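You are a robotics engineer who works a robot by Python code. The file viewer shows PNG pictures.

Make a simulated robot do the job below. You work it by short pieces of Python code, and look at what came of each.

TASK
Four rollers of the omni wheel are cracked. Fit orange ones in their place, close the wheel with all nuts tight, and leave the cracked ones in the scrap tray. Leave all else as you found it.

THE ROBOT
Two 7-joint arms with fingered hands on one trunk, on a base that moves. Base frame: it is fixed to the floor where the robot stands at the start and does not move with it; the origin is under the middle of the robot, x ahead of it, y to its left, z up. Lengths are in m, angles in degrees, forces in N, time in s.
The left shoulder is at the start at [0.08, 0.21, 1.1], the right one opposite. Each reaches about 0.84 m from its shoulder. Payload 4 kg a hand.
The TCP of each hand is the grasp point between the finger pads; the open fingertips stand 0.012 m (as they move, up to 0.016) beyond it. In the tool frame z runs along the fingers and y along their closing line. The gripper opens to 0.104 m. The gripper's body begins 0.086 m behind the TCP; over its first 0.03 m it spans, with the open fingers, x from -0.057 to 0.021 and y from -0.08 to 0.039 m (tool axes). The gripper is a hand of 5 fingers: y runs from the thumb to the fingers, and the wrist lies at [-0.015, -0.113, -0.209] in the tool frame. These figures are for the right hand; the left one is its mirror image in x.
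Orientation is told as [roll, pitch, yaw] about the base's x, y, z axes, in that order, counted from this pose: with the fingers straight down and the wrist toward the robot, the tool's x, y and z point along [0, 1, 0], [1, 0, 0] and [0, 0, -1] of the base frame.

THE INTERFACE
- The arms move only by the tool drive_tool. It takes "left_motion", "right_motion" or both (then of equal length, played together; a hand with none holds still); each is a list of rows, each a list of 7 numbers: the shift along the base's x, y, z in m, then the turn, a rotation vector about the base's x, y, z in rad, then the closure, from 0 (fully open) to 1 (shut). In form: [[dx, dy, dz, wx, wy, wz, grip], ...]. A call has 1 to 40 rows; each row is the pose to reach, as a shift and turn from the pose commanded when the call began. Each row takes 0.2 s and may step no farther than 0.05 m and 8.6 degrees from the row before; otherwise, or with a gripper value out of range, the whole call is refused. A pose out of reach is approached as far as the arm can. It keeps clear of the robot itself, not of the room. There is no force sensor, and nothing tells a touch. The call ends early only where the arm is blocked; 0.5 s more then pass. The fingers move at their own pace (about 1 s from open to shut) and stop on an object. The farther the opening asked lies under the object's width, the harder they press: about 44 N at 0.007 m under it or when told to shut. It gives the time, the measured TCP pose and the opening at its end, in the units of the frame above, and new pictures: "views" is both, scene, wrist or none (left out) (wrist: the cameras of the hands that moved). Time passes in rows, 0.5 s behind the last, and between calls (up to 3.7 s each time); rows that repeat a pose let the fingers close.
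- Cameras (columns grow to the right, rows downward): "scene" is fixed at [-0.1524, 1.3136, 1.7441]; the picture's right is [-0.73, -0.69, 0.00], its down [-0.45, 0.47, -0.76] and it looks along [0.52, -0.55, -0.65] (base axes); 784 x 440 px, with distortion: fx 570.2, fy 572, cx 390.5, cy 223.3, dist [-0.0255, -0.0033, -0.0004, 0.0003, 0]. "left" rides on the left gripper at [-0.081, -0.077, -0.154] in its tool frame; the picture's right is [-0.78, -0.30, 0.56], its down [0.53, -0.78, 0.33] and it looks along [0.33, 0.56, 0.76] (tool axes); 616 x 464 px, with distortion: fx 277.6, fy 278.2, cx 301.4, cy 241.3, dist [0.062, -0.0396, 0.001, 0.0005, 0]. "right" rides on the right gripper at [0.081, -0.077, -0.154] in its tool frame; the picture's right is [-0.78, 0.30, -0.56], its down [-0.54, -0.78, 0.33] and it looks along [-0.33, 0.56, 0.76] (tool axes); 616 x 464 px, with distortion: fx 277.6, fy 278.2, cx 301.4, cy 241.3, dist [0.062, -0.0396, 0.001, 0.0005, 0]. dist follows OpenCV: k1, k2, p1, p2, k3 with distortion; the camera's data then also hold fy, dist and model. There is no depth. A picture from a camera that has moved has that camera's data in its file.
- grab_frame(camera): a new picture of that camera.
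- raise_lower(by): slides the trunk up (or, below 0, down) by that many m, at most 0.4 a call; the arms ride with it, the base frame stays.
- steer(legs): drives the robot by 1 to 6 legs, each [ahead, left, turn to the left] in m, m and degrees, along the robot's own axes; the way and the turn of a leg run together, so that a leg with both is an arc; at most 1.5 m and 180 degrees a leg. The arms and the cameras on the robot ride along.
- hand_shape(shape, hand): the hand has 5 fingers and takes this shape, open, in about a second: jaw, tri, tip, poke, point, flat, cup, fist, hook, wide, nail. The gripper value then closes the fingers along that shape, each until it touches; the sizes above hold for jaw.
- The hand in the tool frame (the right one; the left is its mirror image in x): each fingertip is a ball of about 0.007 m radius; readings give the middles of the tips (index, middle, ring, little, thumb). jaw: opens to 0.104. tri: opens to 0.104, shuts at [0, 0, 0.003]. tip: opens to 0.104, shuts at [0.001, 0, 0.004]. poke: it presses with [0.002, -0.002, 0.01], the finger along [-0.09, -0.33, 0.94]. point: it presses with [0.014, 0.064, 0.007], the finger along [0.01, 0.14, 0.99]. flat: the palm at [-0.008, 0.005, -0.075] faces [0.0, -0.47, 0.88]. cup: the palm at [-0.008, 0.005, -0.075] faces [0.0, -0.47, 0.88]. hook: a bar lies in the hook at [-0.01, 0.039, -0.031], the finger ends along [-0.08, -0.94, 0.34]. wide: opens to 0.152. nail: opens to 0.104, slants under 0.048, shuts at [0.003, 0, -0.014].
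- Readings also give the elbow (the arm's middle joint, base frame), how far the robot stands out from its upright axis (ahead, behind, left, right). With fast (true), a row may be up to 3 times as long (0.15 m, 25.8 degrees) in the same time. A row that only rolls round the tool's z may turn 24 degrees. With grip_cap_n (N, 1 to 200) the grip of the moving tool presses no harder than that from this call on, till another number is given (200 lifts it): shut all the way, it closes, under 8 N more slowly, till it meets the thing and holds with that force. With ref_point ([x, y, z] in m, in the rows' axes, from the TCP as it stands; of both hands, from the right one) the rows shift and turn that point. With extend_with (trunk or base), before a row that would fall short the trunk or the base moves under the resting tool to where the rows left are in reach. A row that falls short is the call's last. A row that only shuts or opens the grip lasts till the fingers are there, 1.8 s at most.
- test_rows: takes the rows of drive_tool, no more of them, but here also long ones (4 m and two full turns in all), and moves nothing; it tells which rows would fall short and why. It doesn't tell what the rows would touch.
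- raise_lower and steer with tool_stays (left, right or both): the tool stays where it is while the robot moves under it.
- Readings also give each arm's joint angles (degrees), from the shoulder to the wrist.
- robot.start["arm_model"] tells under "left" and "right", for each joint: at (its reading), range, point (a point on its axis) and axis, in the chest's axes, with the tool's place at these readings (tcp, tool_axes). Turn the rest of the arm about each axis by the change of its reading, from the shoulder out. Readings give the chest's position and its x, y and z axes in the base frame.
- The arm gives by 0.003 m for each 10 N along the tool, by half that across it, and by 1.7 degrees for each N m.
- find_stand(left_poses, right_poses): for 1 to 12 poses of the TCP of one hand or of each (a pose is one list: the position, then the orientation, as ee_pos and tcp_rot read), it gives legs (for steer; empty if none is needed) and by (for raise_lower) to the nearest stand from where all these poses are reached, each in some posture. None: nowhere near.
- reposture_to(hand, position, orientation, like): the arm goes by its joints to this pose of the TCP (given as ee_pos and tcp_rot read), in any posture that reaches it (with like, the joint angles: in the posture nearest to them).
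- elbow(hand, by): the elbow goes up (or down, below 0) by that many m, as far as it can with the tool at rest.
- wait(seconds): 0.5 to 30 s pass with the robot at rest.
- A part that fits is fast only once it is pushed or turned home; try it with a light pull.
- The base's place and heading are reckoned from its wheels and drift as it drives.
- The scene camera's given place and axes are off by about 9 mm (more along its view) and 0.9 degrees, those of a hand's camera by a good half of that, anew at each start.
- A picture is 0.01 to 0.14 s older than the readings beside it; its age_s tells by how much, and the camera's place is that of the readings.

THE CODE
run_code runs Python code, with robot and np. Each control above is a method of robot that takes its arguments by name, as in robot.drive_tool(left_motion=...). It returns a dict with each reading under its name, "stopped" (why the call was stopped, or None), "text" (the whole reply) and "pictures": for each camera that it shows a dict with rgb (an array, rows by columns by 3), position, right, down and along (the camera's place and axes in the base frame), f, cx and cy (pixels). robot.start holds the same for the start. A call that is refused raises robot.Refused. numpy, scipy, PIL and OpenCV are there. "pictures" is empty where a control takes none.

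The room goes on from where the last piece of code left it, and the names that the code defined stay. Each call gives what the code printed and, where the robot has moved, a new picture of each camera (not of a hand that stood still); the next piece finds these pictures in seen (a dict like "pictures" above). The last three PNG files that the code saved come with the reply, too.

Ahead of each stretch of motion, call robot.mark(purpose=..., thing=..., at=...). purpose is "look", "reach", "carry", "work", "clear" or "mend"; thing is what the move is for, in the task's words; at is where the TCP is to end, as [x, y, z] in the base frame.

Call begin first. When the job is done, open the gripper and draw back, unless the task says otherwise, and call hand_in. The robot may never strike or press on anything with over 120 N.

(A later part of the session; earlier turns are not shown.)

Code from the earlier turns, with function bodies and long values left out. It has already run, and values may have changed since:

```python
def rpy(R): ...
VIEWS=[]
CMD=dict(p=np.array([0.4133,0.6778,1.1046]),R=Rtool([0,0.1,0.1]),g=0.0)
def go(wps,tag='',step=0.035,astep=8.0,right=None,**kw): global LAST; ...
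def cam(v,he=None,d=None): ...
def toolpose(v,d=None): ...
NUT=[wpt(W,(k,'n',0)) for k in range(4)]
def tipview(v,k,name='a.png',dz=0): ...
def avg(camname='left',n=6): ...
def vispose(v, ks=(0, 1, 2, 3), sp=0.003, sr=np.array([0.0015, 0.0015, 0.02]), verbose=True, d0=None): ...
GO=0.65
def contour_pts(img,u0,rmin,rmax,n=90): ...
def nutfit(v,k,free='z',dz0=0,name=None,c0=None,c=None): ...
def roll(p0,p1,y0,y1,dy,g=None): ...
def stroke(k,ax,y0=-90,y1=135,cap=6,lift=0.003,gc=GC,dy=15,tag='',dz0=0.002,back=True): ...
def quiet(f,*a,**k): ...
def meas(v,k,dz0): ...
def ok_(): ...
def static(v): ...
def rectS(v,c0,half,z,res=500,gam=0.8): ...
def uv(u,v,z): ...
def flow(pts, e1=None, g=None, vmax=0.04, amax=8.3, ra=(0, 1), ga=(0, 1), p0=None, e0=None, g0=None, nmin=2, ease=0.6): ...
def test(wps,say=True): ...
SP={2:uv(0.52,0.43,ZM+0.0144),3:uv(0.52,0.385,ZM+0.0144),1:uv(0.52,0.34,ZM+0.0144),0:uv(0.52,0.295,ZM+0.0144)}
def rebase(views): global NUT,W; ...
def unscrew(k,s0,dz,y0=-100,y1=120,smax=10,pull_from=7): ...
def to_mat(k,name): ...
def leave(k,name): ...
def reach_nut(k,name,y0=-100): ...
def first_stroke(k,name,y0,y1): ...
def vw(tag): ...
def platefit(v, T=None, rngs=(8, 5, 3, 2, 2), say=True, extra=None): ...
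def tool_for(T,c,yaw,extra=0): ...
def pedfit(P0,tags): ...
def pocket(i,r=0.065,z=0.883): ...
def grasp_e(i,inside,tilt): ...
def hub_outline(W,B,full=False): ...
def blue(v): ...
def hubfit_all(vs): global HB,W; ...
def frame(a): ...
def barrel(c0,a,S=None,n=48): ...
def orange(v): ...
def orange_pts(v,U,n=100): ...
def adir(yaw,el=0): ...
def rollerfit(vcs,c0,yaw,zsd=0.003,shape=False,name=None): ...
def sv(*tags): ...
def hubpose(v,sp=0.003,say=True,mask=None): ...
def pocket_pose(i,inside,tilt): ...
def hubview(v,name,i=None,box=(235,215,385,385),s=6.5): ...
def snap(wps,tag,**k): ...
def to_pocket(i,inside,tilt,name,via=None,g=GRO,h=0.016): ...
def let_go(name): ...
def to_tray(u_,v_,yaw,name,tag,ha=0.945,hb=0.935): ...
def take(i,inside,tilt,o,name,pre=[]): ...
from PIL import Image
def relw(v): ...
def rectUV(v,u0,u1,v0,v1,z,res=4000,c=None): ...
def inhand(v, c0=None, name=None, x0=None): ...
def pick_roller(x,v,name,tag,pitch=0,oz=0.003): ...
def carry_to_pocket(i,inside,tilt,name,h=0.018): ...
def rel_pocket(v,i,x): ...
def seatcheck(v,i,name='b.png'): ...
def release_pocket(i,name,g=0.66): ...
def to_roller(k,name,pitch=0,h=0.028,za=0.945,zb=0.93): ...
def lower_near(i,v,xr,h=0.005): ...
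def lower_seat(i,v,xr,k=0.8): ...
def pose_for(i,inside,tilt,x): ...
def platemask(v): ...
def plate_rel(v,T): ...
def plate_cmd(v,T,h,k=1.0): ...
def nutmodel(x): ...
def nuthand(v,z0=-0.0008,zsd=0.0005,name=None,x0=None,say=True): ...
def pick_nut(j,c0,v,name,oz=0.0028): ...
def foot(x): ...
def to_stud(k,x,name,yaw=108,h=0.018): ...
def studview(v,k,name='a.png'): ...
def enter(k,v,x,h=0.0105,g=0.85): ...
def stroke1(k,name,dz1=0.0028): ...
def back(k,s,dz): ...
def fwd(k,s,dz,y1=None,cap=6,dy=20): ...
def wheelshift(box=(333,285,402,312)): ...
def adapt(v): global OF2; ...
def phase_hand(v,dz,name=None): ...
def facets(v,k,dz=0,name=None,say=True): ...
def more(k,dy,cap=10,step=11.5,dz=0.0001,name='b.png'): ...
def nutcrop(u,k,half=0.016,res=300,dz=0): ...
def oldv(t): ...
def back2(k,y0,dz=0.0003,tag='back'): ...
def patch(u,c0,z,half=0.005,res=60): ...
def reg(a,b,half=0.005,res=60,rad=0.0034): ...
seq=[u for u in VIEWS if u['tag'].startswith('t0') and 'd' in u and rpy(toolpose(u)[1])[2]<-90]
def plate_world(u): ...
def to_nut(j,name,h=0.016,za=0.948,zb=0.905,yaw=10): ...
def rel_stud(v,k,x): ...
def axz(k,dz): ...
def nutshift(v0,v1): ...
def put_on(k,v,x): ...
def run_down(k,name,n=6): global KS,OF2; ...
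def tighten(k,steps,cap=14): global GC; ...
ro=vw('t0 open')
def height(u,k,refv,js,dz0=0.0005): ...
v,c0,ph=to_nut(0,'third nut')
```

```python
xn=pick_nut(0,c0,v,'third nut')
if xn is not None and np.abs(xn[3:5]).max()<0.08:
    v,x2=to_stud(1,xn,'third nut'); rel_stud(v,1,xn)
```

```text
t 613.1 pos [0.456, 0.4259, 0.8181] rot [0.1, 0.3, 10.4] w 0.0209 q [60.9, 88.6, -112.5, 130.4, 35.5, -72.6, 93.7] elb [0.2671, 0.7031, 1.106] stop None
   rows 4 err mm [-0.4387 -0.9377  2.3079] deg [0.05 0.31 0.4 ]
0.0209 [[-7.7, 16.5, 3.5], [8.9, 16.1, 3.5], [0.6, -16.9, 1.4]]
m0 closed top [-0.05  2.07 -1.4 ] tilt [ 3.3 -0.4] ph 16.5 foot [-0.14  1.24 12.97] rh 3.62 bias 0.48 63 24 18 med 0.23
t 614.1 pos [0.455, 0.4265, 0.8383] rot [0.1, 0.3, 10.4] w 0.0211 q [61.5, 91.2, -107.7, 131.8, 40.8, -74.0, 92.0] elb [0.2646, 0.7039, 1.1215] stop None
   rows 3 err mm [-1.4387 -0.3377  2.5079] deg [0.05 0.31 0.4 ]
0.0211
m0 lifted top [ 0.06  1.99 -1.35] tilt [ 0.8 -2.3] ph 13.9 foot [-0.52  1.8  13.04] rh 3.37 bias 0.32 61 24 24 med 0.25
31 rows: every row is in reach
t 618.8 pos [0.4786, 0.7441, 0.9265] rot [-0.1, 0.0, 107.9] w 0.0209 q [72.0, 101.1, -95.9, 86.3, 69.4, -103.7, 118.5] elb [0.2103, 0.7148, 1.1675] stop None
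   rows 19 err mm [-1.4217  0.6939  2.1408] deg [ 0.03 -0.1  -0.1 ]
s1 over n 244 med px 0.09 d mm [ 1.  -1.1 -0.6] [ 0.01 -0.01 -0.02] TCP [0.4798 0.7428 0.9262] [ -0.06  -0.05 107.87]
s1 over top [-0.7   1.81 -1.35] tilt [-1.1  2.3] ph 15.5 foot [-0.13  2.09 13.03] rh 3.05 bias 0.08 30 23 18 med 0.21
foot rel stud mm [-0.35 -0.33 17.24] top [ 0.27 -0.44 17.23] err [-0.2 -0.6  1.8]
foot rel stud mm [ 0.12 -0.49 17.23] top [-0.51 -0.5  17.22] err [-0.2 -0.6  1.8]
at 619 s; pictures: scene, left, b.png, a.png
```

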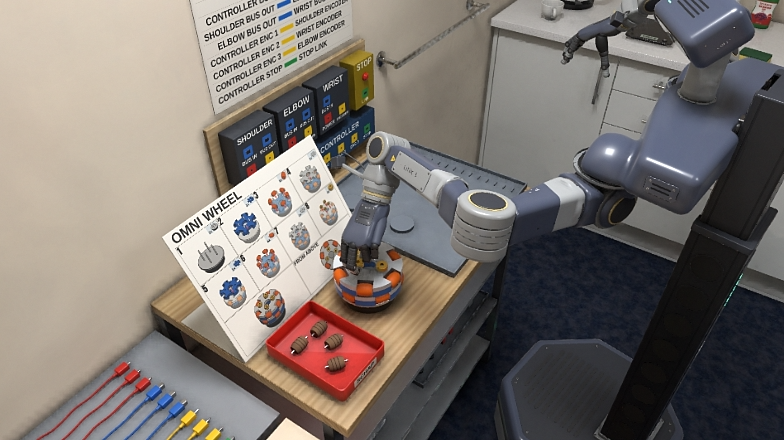

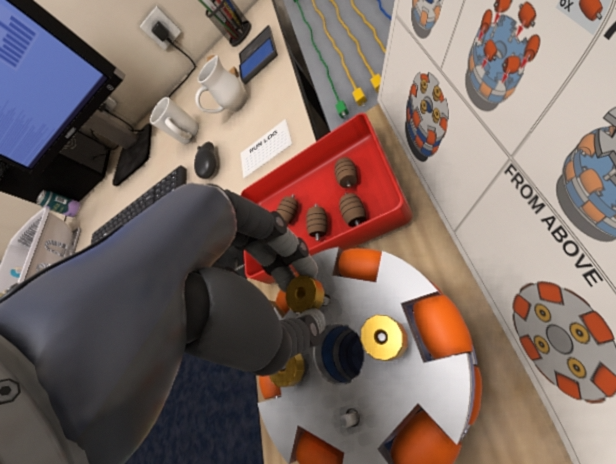

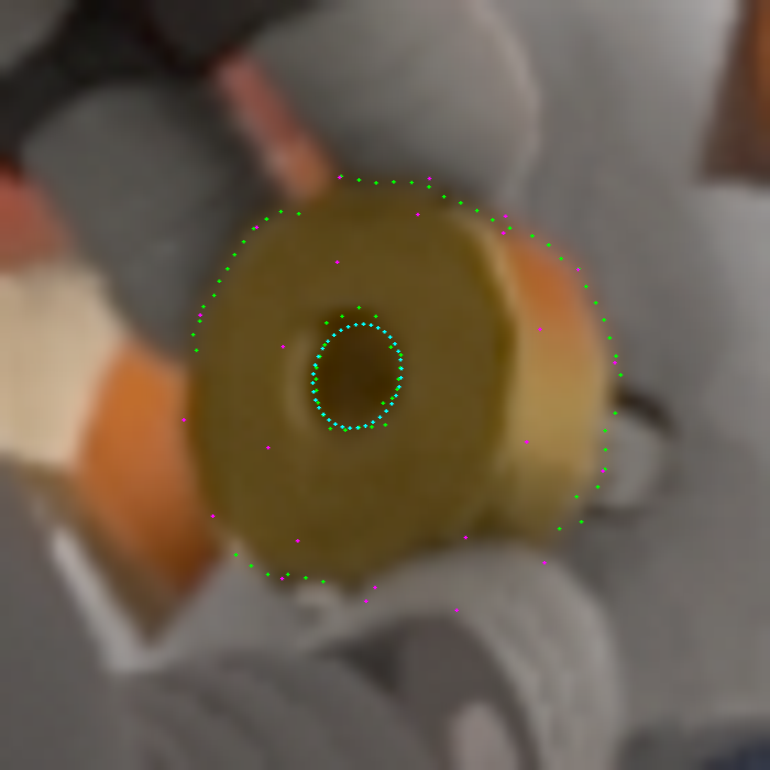

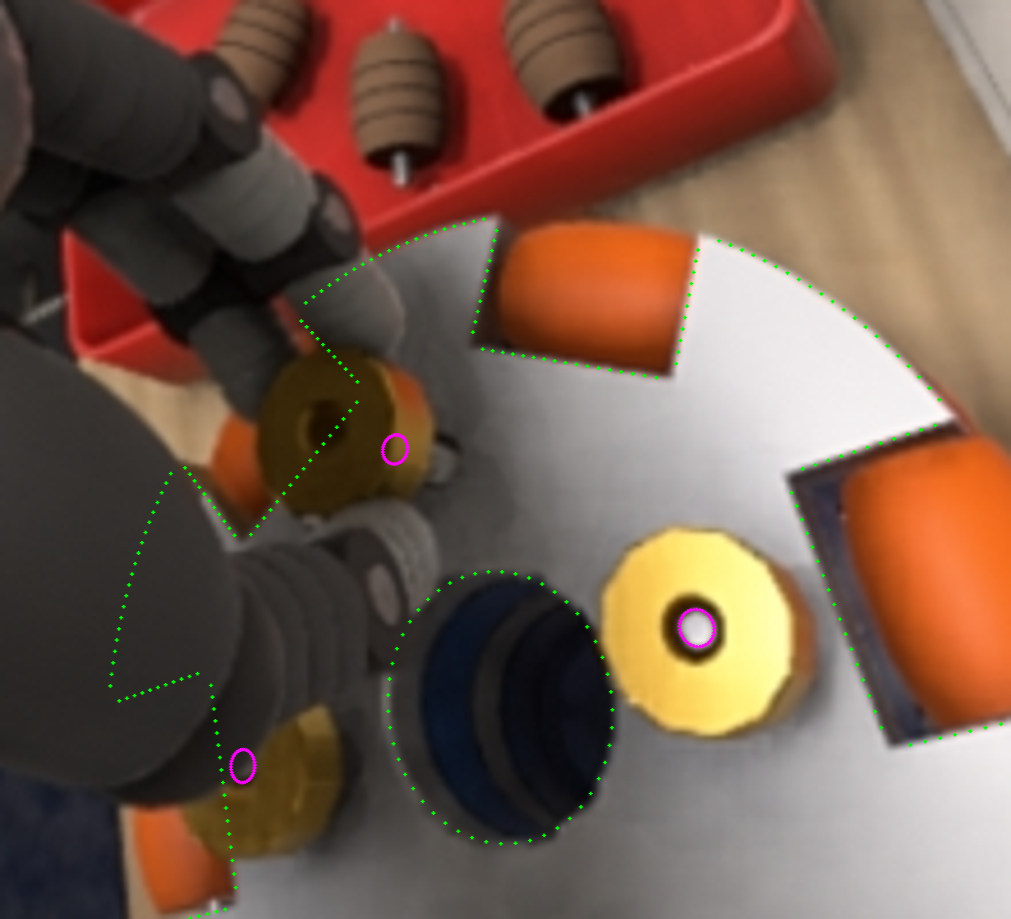

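```python
xn=np.r_[-0.0001,0.0019,-0.00135,0,np.radians(-0.8),np.radians(15)]
v,good=put_on(1,v,xn)
```

```text
foot rel stud mm [-0.12 -0.46 17.23] top [-0.32 -0.54 17.22] err [-0.2 -0.6  1.8]
t 619.9 pos [0.4779, 0.7438, 0.919] rot [-0.1, -0.1, 107.9] w 0.0209 q [71.9, 100.3, -96.5, 86.4, 68.6, -103.3, 119.1] elb [0.2134, 0.7204, 1.1665] stop None
   rows 4 err mm [-2.2253  0.003   2.3663] deg [ 0.13 -0.06 -0.1 ]
s1 enter top [-0.29  1.72 -1.37] tilt [-1.2 -1.5] ph 13.5 foot [-0.67  2.01 13.02] rh 2.85 bias 0.33 33 22 23 med 0.17
foot rel stud mm [ 0.06 -0.55 10.66] top [-0.14 -0.64 10.66] err [-0.2 -1.1  3. ]
   nut shift px [-0.12  0.06]
foot rel stud mm [ 0.06 -0.55 10.66] top [-0.14 -0.64 10.66] err [-0.2 -1.1  3. ]
t 621.3 pos [0.479, 0.7443, 0.9123] rot [0.0, -0.1, 108.3] w 0.0209 q [71.7, 99.4, -97.0, 86.2, 68.0, -103.1, 119.7] elb [0.2126, 0.7188, 1.1583] stop None
   rows 4 err mm [-1.0911  0.1724  3.0308] deg [0.1  0.03 0.3 ]
s1 down top [-0.78  1.94 -1.38] tilt [-0.3  0.1] ph 15.1 foot [-0.77  2.01 13.02] rh 2.93 bias 0.49 44 23 19 med 0.15
foot rel stud mm [-0.08 -0.06  3.22] top [-0.27 -0.14  3.22] err [-0.3 -0.9  2.9]
   nut shift px [ 0.31 -0.37]
at 621 s; pictures: scene, left, b.png, a.png
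```

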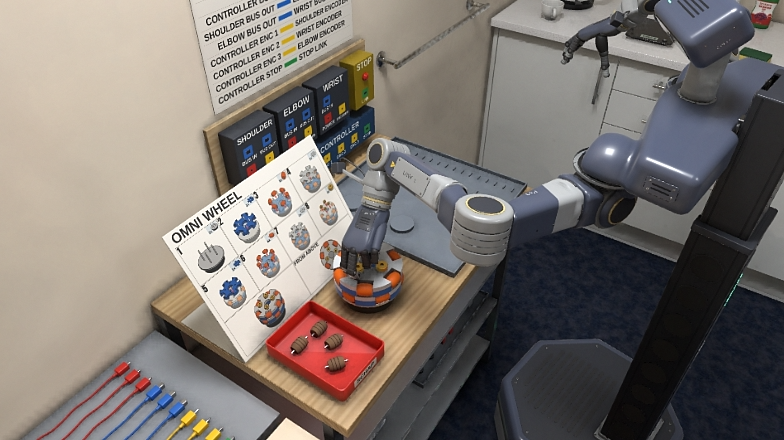

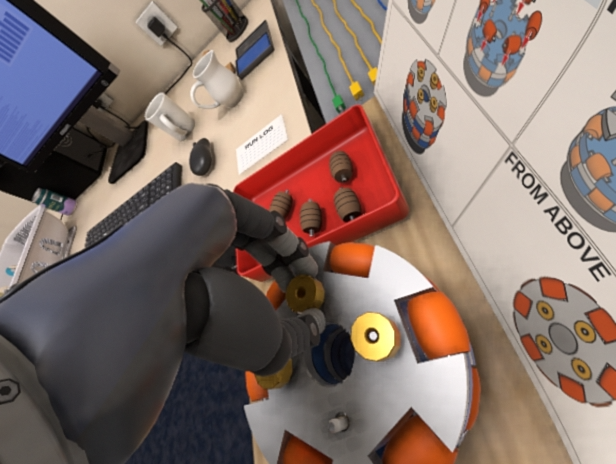

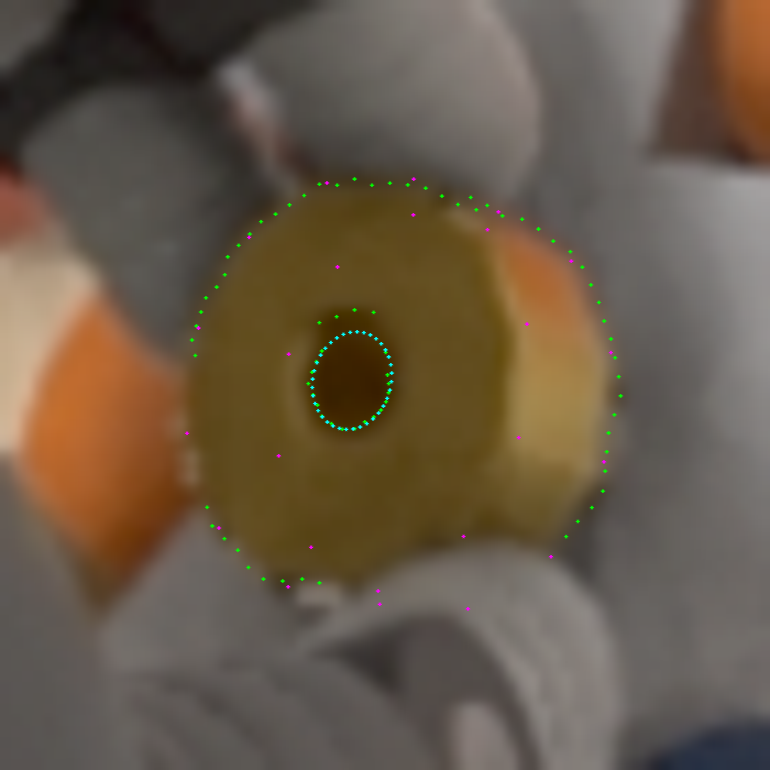

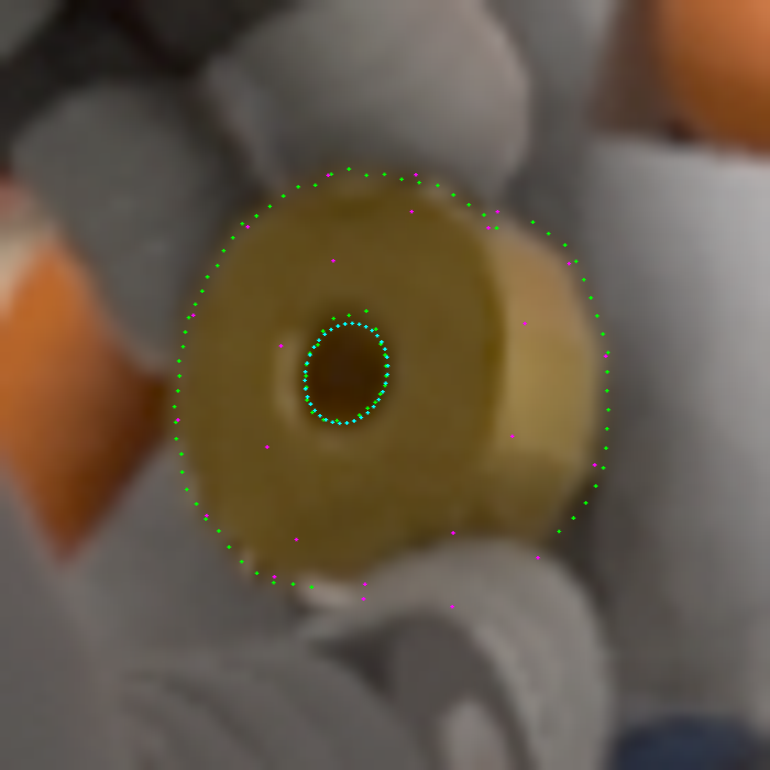

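```python
if test(roll(CMD['p'],CMD['p'],108,-95,20)+roll(CMD['p'],CMD['p'],-95,120,22)):
    v,hs=run_down(1,'third nut'); tipview(v,1,'a.png',0.0005); wheelshift()
```

```text
21 rows: every row is in reach
t1 s1          t 624.2 dz 4.48 ph 20.2 nut-in-tool [-0.8  0.4 -2.1] err [ 0.5 -0.2  2.8] d [ 0.9 -0.3] 0.17 rad [17.3 18.2 19.1] thx -0.1 yaw -94.8  
   facets t1 s1 phase 15.0 q 0.61
t1 s2 back     t 628.0 dz 2.73 ph 16.5 nut-in-tool [-0.1  0.3  0.1] err [ 0.  -0.6  2.9] d [ 1.8 -0.6] 0.05 rad [26.6 27.1 26.4] thx -0.4 yaw 120.3  
t1 s2          t 631.7 dz 4.03 ph 10.7 nut-in-tool [-0.3 -0.3 -1.5] err [ 0.2 -0.7  3.3] d [0.2 0.2] 0.06 rad [17.7 16.6 17.5] thx 1.0 yaw -94.9  
   facets t1 s2 phase 12.0 q 0.63
t1 s3 back     t 635.5 dz 2.00 ph 14.8 nut-in-tool [-0.7  0.4  0.3] err [-0.4 -1.1  3.2] d [ 1.6 -1.7] 0.01 rad [26.8 26.6 26.9] thx 0.6 yaw 120.4  
t1 s3          t 639.1 dz 3.44 ph 13.3 nut-in-tool [-0.4  0.2 -2.1] err [ 0.2 -0.4  3. ] d [ 0.3 -0.1] 0.18 rad [16.4 17.8 18.3] thx -0.2 yaw -94.8  
   facets t1 s3 phase 14.2 q 0.55
t1 s4 back     t 642.7 dz 1.62 ph 12.1 nut-in-tool [ 0.   1.3 -1. ] err [ 0.6 -1.6  2.2] d [ 2.6 -1.3] -0.10 rad [24.9 26.1 28.1] thx 0.4 yaw 120.2  
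t1 s4          t 646.3 dz 3.05 ph 20.4 nut-in-tool [-0.1  0.4 -2.4] err [ 0.3 -0.5  2.5] d [1.2 0.1] 0.29 rad [17.7 17.1 18. ] thx 0.0 yaw -94.8  
   facets t1 s4 phase 14.5 q 0.57
t1 s5 back     t 650.5 dz 0.93 ph 16.0 nut-in-tool [-0.3  0.5 -0.2] err [ 0.1 -1.2  2.5] d [ 0.2 -0.7] 0.10 rad [25.5 26.2 26.4] thx 0.6 yaw 120.1  
t1 s5          t 654.2 dz 2.31 ph 20.1 nut-in-tool [-0.3  0.6 -2.7] err [ 0.4 -0.2  1.9] d [1.2 0.6] 0.24 rad [16.8 17.9 18.5] thx 0.9 yaw -95.0  
   facets t1 s5 phase 15.6 q 0.57
t1 s6 back     t 658.0 dz 0.36 ph 16.9 nut-in-tool [-0.3 -0.  -0.5] err [-0.1 -0.7  1.9] d [ 2.1 -1. ] 0.01 rad [26.4 26.2 26.5] thx 0.1 yaw 120.0  
t1 s6          t 661.8 dz 1.68 ph 20.0 nut-in-tool [-0.2  0.2 -2.4] err [ 0.3 -0.4  1.8] d [ 1.  -0.4] 0.14 rad [17.  16.6 17.8] thx 1.1 yaw -94.9  
   facets t1 s6 phase 11.5 q 0.50
wheel shift px (1 px ~ 2.2 mm) [array([-0.18,  0.15]), array([-0.07,  0.18])]
at 662 s; pictures: scene, left, a.png
```

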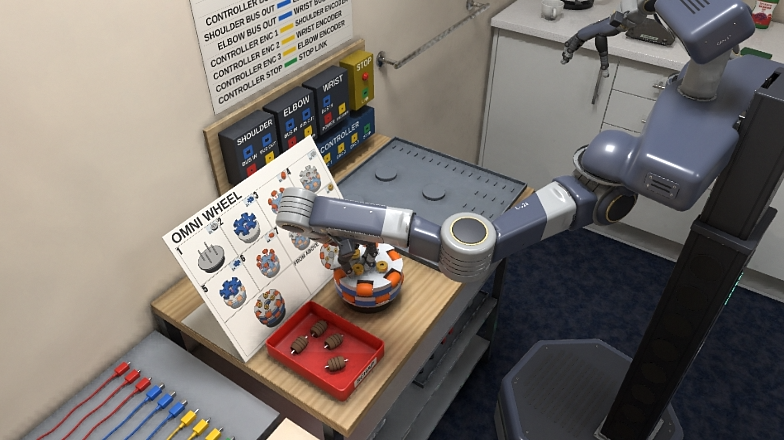

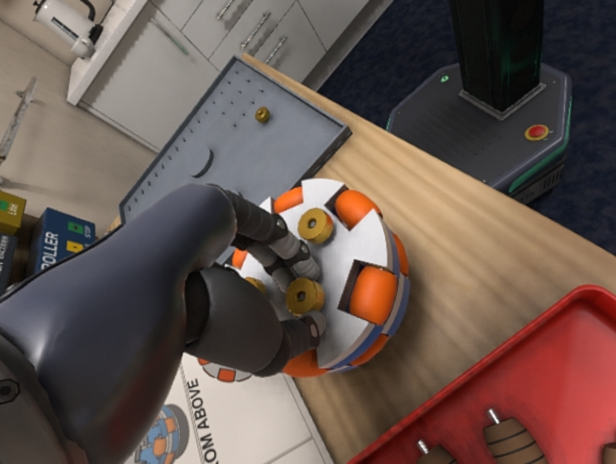

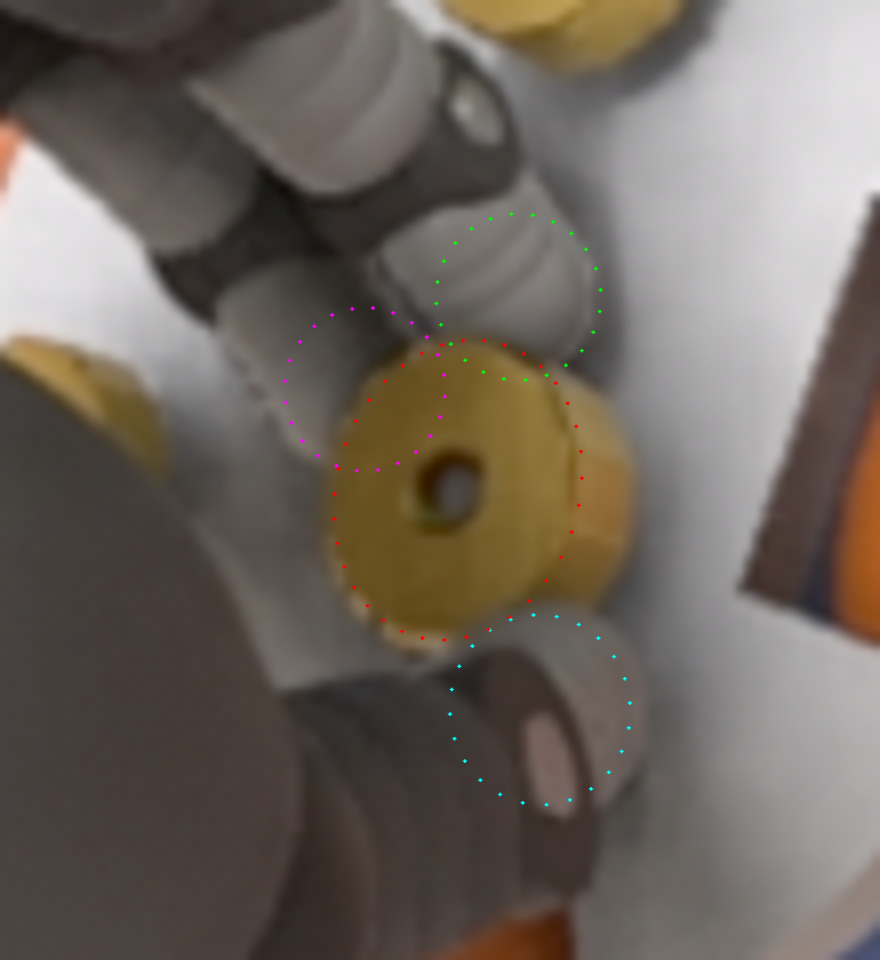

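```python
v,_=back(1,7,0.0006); adapt(v); facets(v,1,0.0006)
v,dz=fwd(1,7,0.0003,cap=10,dy=18); adapt(v); facets(v,1)
if ok_():
    v,ph=back2(1,10,dz=0.0003)
    v,ph=tighten(1,[45,15],cap=16)
```

```text
t1 s7 back     t 665.5 dz -0.19 ph 17.0 nut-in-tool [ 0.5  0.7 -0.5] err [ 0.9 -0.8  1.5] d [ 2.3 -0. ] -0.39 rad [25.7 25.7 27.1] thx -0.4 yaw 120.4  
   facets t1 s7 back phase 6.9 q 0.30
t1 s7          t 669.4 dz 1.44 ph 20.3 nut-in-tool [-0.6  0.7 -2.2] err [1.  0.1 1.6] d [0.7 0.8] 0.40 rad [17.8 17.1 17.4] thx 0.0 yaw -94.9  
   facets t1 s7 phase 11.8 q 0.57
t1 back        t 672.2 dz 0.60 ph 17.6 nut-in-tool [ 0.5  1.6 -1.3] err [-0.9 -1.   1.6] d [ 1.3 -0.9] 0.03 rad [25.2 25.2 27.3] thx 0.8 yaw 10.3  
   facets t1 back phase 8.5 q 0.31
t1 s7          t 675.4 dz 0.92 ph 11.3 nut-in-tool [ 0.   0.9 -1.8] err [-0.8  0.   1.3] d [ 0.4 -0.2] -0.04 rad [18.1 17.4 17.3] thx -1.7 yaw -34.7  
   facets t1 s7 phase 12.2 q 0.36
wheel shift px (1 px ~ 2.2 mm) [array([-0.08,  0.22]), array([0.21, 0.29])]
   w 0.0185 [[-9.6, 16.2, 3.9], [9.1, 15.7, 2.2], [-1.7, -16.3, 1.9]]
t1 s7          t 676.3 dz 1.07 ph 29.0 nut-in-tool [ 0.1  1.1 -1.6] err [-0.8  0.3  1.6] d [ 0.4 -0.1] -0.09 rad [17.9 16.4 17.5] thx -1.7 yaw -49.6  
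   facets t1 s7 phase 28.2 q 0.40
wheel shift px (1 px ~ 2.2 mm) [array([-0.2 ,  0.14]), array([0.2, 0.3])]
   w 0.0185 [[-9.6, 16.2, 3.9], [9.5, 14.6, 4.3], [-1.7, -16.3, 1.9]]
at 676 s; pictures: scene, left, c.png, b.png, a.png
```

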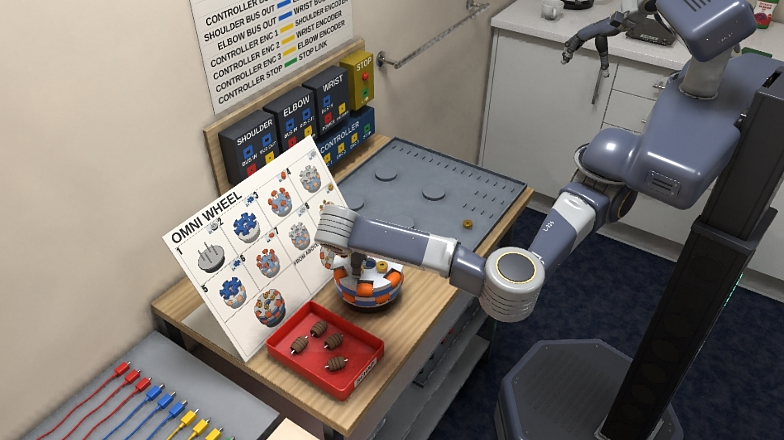

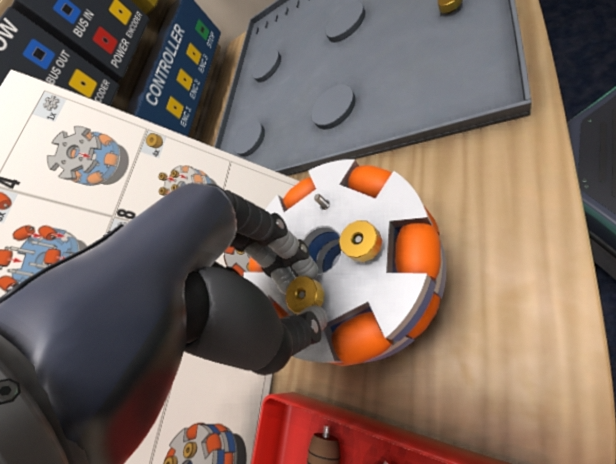

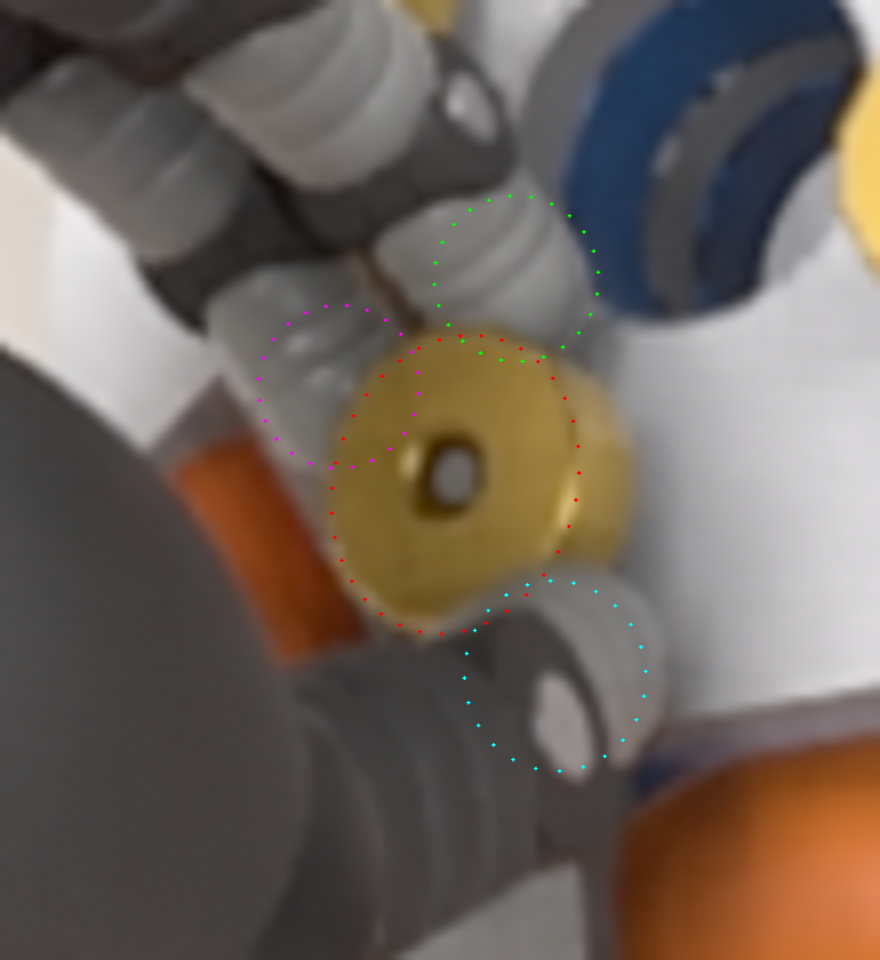

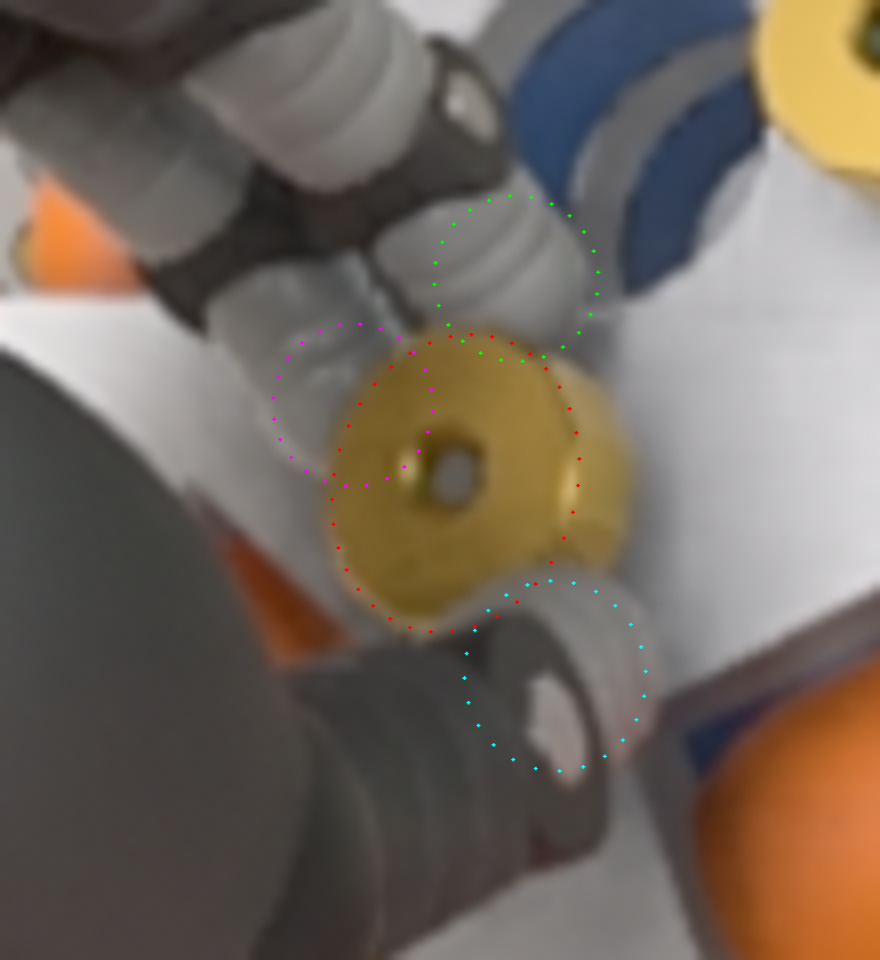

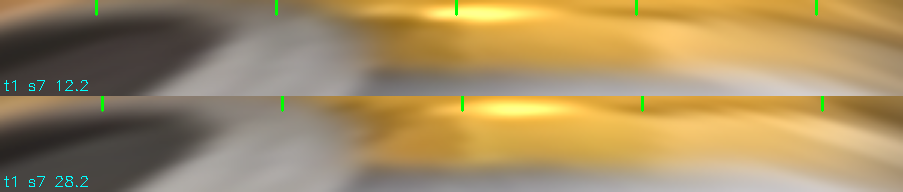

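```python
v,ph=tighten(1,[30,15],cap=16)
r1=[u for u in VIEWS if u['tag'].startswith('t1 s') and rpy(toolpose(u)[1])[2]<-90]
for u in r1: print(u['tag'],(quiet(nutfit,u,1,dz0=0.0015)[0][2]-0.9103)*1e3)
Image.fromarray(np.vstack([np.hstack([nutcrop(u,1,half=0.016,res=360) for u in r1[-4:]]),np.hstack([nutcrop(u,1,half=0.007,res=360) for u in r1[-4:]])])).save('c.png')
```

```text
t1 s7          t 677.5 dz 1.00 ph  4.0 nut-in-tool [-0.1  1.2 -1.8] err [-0.2  0.7  1.3] d [ 0.  -0.2] 0.63 rad [17.8 17.  17.1] thx 0.4 yaw -79.4  
   facets t1 s7 phase 2.6 q 0.37
wheel shift px (1 px ~ 2.2 mm) [array([-0.11,  0.16]), array([-0.04,  0.24])]
   w 0.0188 [[-9.6, 16.2, 3.9], [9.4, 15.3, 3.9], [0.4, -15.9, 2.4]]
t1 s7          t 678.2 dz 1.07 ph 20.8 nut-in-tool [-0.2  1.3 -1.7] err [0.3 0.8 1.4] d [0.4 0.5] 0.82 rad [16.4 17.  17. ] thx -1.1 yaw -94.6  
   facets t1 s7 phase 19.1 q 0.72
wheel shift px (1 px ~ 2.2 mm) [array([-0.1 ,  0.18]), array([-0.04,  0.17])]
   w 0.0189 [[-7.5, 16.0, 4.6], [9.4, 15.3, 3.9], [-1.1, -15.7, 1.7]]
t1 s1 4.505499197098528
t1 s2 4.089445679264836
t1 s3 3.4684572129910496
t1 s4 3.0444618331451068
t1 s5 2.3097895462502738
t1 s6 1.7244903299920011
t1 s7 1.3992851897678404
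t1 s7 1.021323337035751
at 678 s; pictures: scene, left, b.png, a.png, c.png
```

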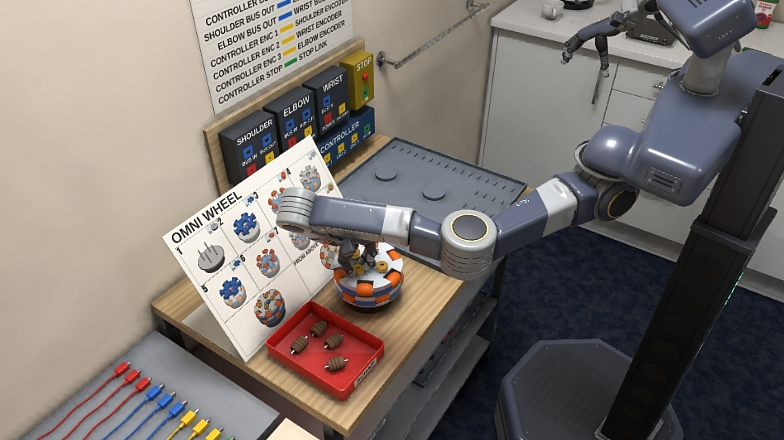

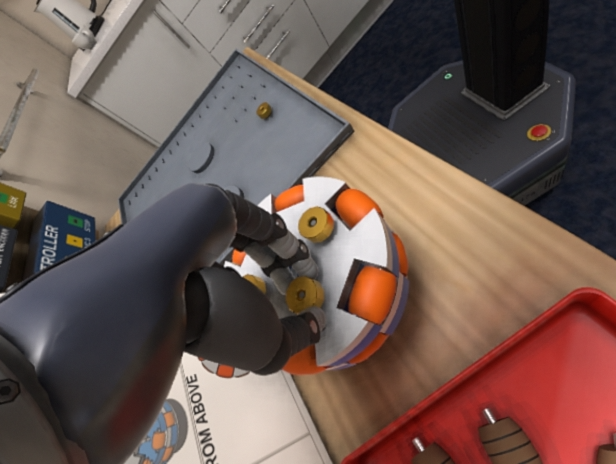

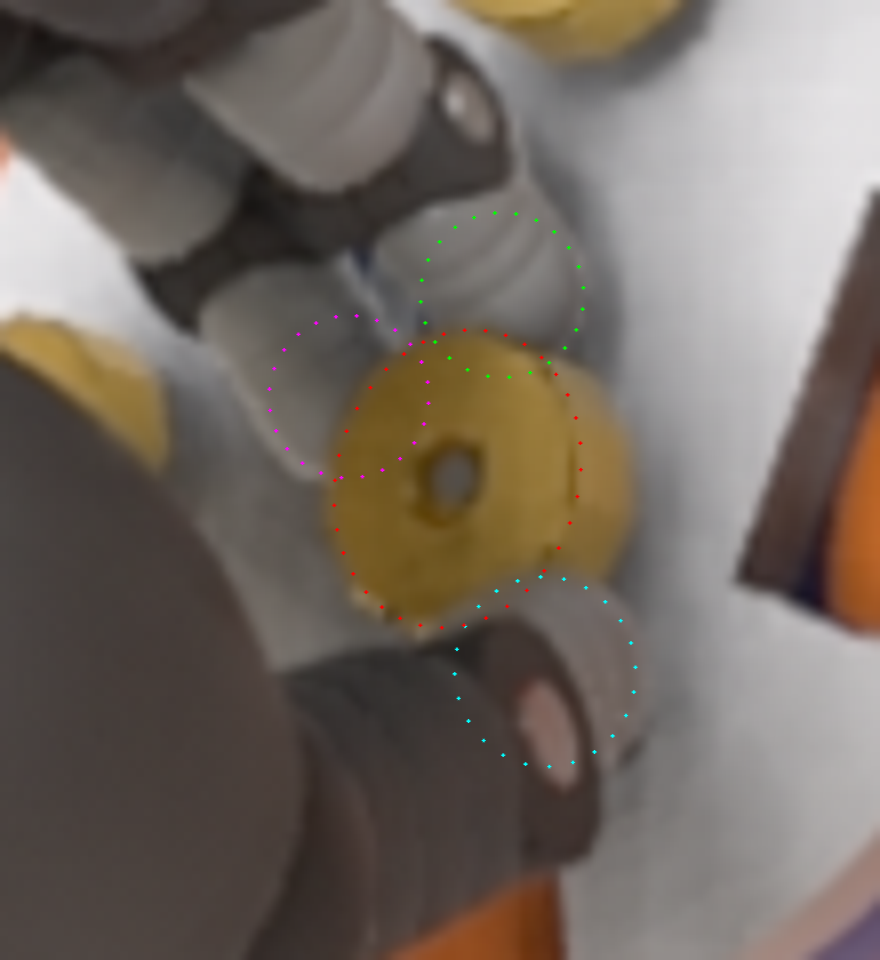

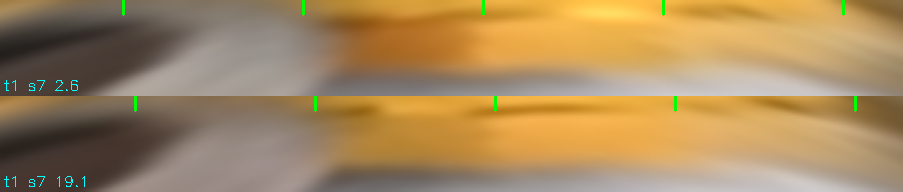

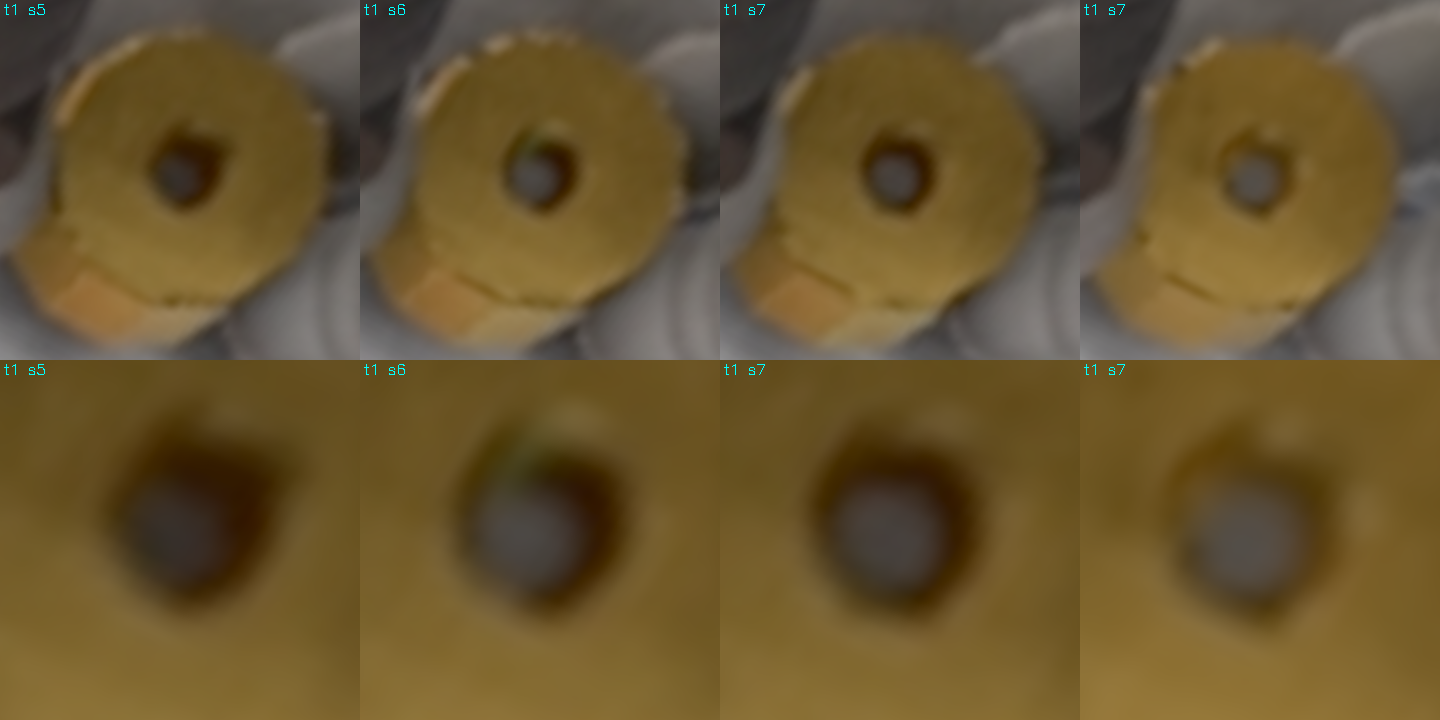

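```python
robot.mark(purpose='clear',thing='third nut',at=[float(x) for x in CMD['p']+[0,0,0.018]])
v=quiet(go,[(None,None,GO)],'t1 open'); meas(v,1,0.0003); v['rgb']=avg(n=6); facets(v,1)
u=dict(oldv('n1 over')); quiet(vispose,u,(1,)); u2=dict(oldv('n1 s2 back')); quiet(vispose,u2,(1,))
Image.fromarray(np.hstack([nutcrop(w_,1,res=500) for w_ in (u,v,u2)])).save('c.png')
v,c0,ph=to_nut(1,'fourth nut')
```

```text
t1 open        t 679.7 dz 1.07 ph 20.2 nut-in-tool [ 0.6  0.6 -0.5] err [-0.6  0.2  2.7] d [1.1 1. ] -0.10 rad [26.1 25.8 25.8] thx -0.4 yaw -94.9  
   facets t1 open phase 18.7 q 0.32
20 rows: every row is in reach
t 684.0 pos [0.4611, 0.3807, 0.8336] rot [0.1, 0.0, 10.1] w 0.0369 q [49.8, 83.0, -108.5, 128.2, 35.4, -82.8, 96.9] elb [0.3174, 0.6709, 1.0888] stop None
   rows 19 err mm [-1.7738 -1.0153  1.6   ] deg [0.1  0.02 0.1 ]
m1 over nut 1 dz -0.00 phase 27.8 dxy [-0.66  0.34] dr,dh [-0. -0.] med 0.41 90
[0.4617 0.3822 0.8194] [-0.0018 -0.001   0.002 ] 27.75915736231864
at 684 s; pictures: scene, left, c.png, a.png
```

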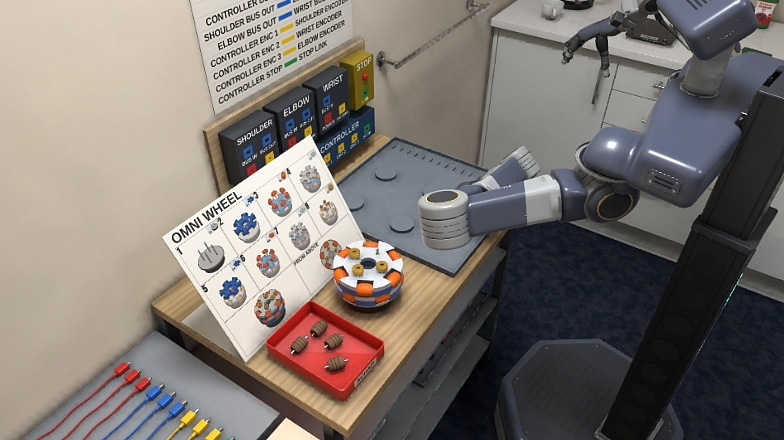

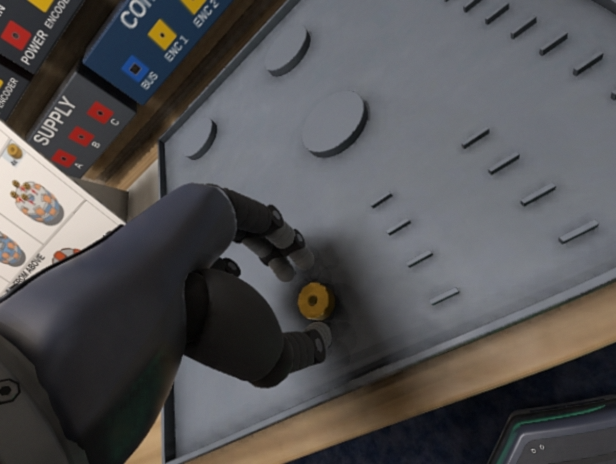

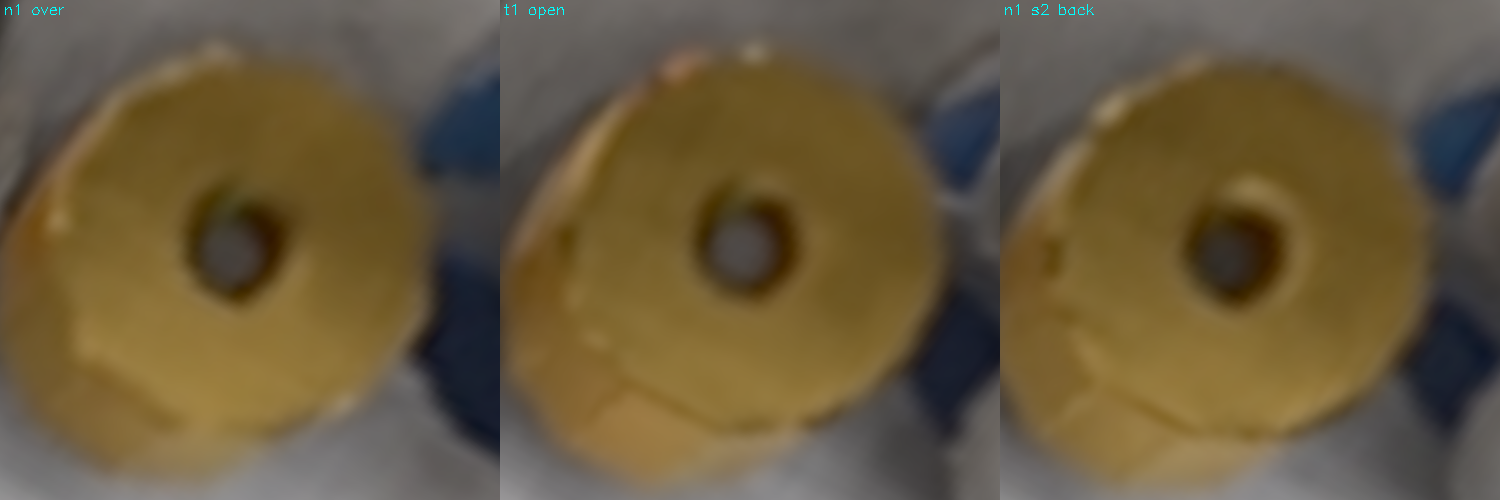

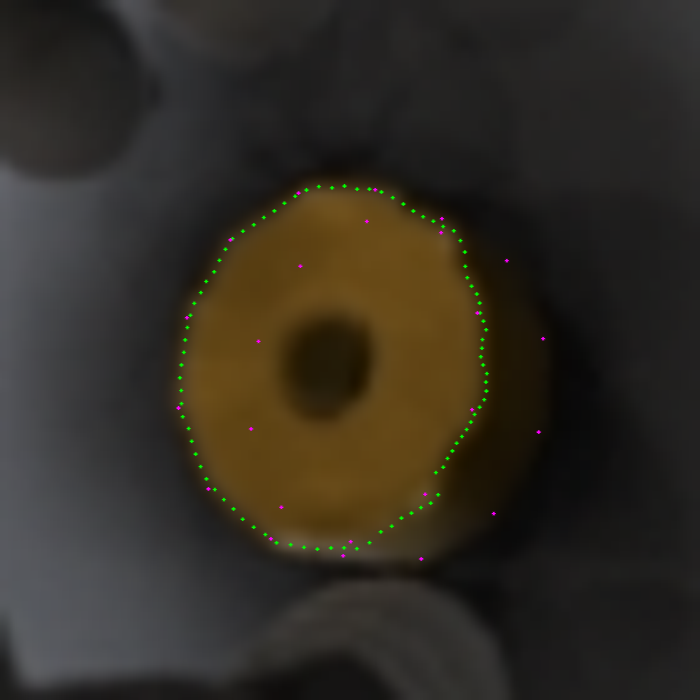

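```python
xn=pick_nut(1,c0+[0.0004,0.0004,0],v,'fourth nut')
if xn is not None and np.abs(xn[3:5]).max()<0.08:
    v,x2=to_stud(3,xn,'fourth nut'); rel_stud(v,3,xn)
```

```text
t 686.8 pos [0.4621, 0.3822, 0.8187] rot [0.1, 0.0, 10.1] w 0.0202 q [50.5, 81.1, -111.6, 126.9, 31.9, -81.1, 97.1] elb [0.3123, 0.6715, 1.0816] stop None
   rows 4 err mm [-1.8121 -1.3188  2.4864] deg [0.1  0.02 0.1 ]
0.0202 [[-8.3, 19.1, 3.4], [8.9, 16.9, 3.0], [0.0, -14.8, 2.8]]
m1 closed top [-0.85  3.47 -1.01] tilt [2.  0.9] ph 13.1 foot [-0.63  2.97 13.38] rh 3.66 bias 0.34 62 24 13 med 0.15
t 687.8 pos [0.4613, 0.3835, 0.8383] rot [0.1, 0.1, 10.1] w 0.0202 q [50.5, 83.8, -107.6, 128.6, 36.5, -82.5, 96.1] elb [0.3112, 0.6741, 1.0908] stop None
   rows 3 err mm [-2.6121 -0.0188  2.0864] deg [0.08 0.12 0.1 ]
0.0202
m1 lifted top [-0.91  3.67 -0.92] tilt [1.7 1.4] ph 14.1 foot [-0.56  3.25 13.47] rh 3.55 bias 0.10 62 24 21 med 0.15
30 rows: every row is in reach
t 691.7 pos [0.4909, 0.6695, 0.9263] rot [-0.1, -0.1, 108.0] w 0.0194 q [64.0, 99.8, -96.7, 91.3, 72.3, -108.5, 131.1] elb [0.249, 0.7069, 1.1755] stop None
   rows 18 err mm [-1.5651 -0.8918  1.5084] deg [ 0.13 -0.06 -0.  ]
s3 over n 221 med px 0.08 d mm [ 2.  -0.3  1.1] [ 0.01  0.   -0.02] TCP [0.4922 0.6697 0.9282] [ -0.11  -0.14 107.93]
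s3 over top [-1.31  3.36 -0.93] tilt [-1.5 -0.7] ph 14.8 foot [-1.48  3.73 13.47] rh 2.99 bias 0.18 42 24 21 med 0.21
foot rel stud mm [ 0.8   0.15 18.84] top [ 0.74 -0.29 18.84] err [-0.3 -0.7  3.4]
foot rel stud mm [ 0.08 -0.58 18.83] top [ 0.26 -0.12 18.83] err [-0.3 -0.7  3.4]
at 692 s; pictures: scene, left, b.png, a.png
```

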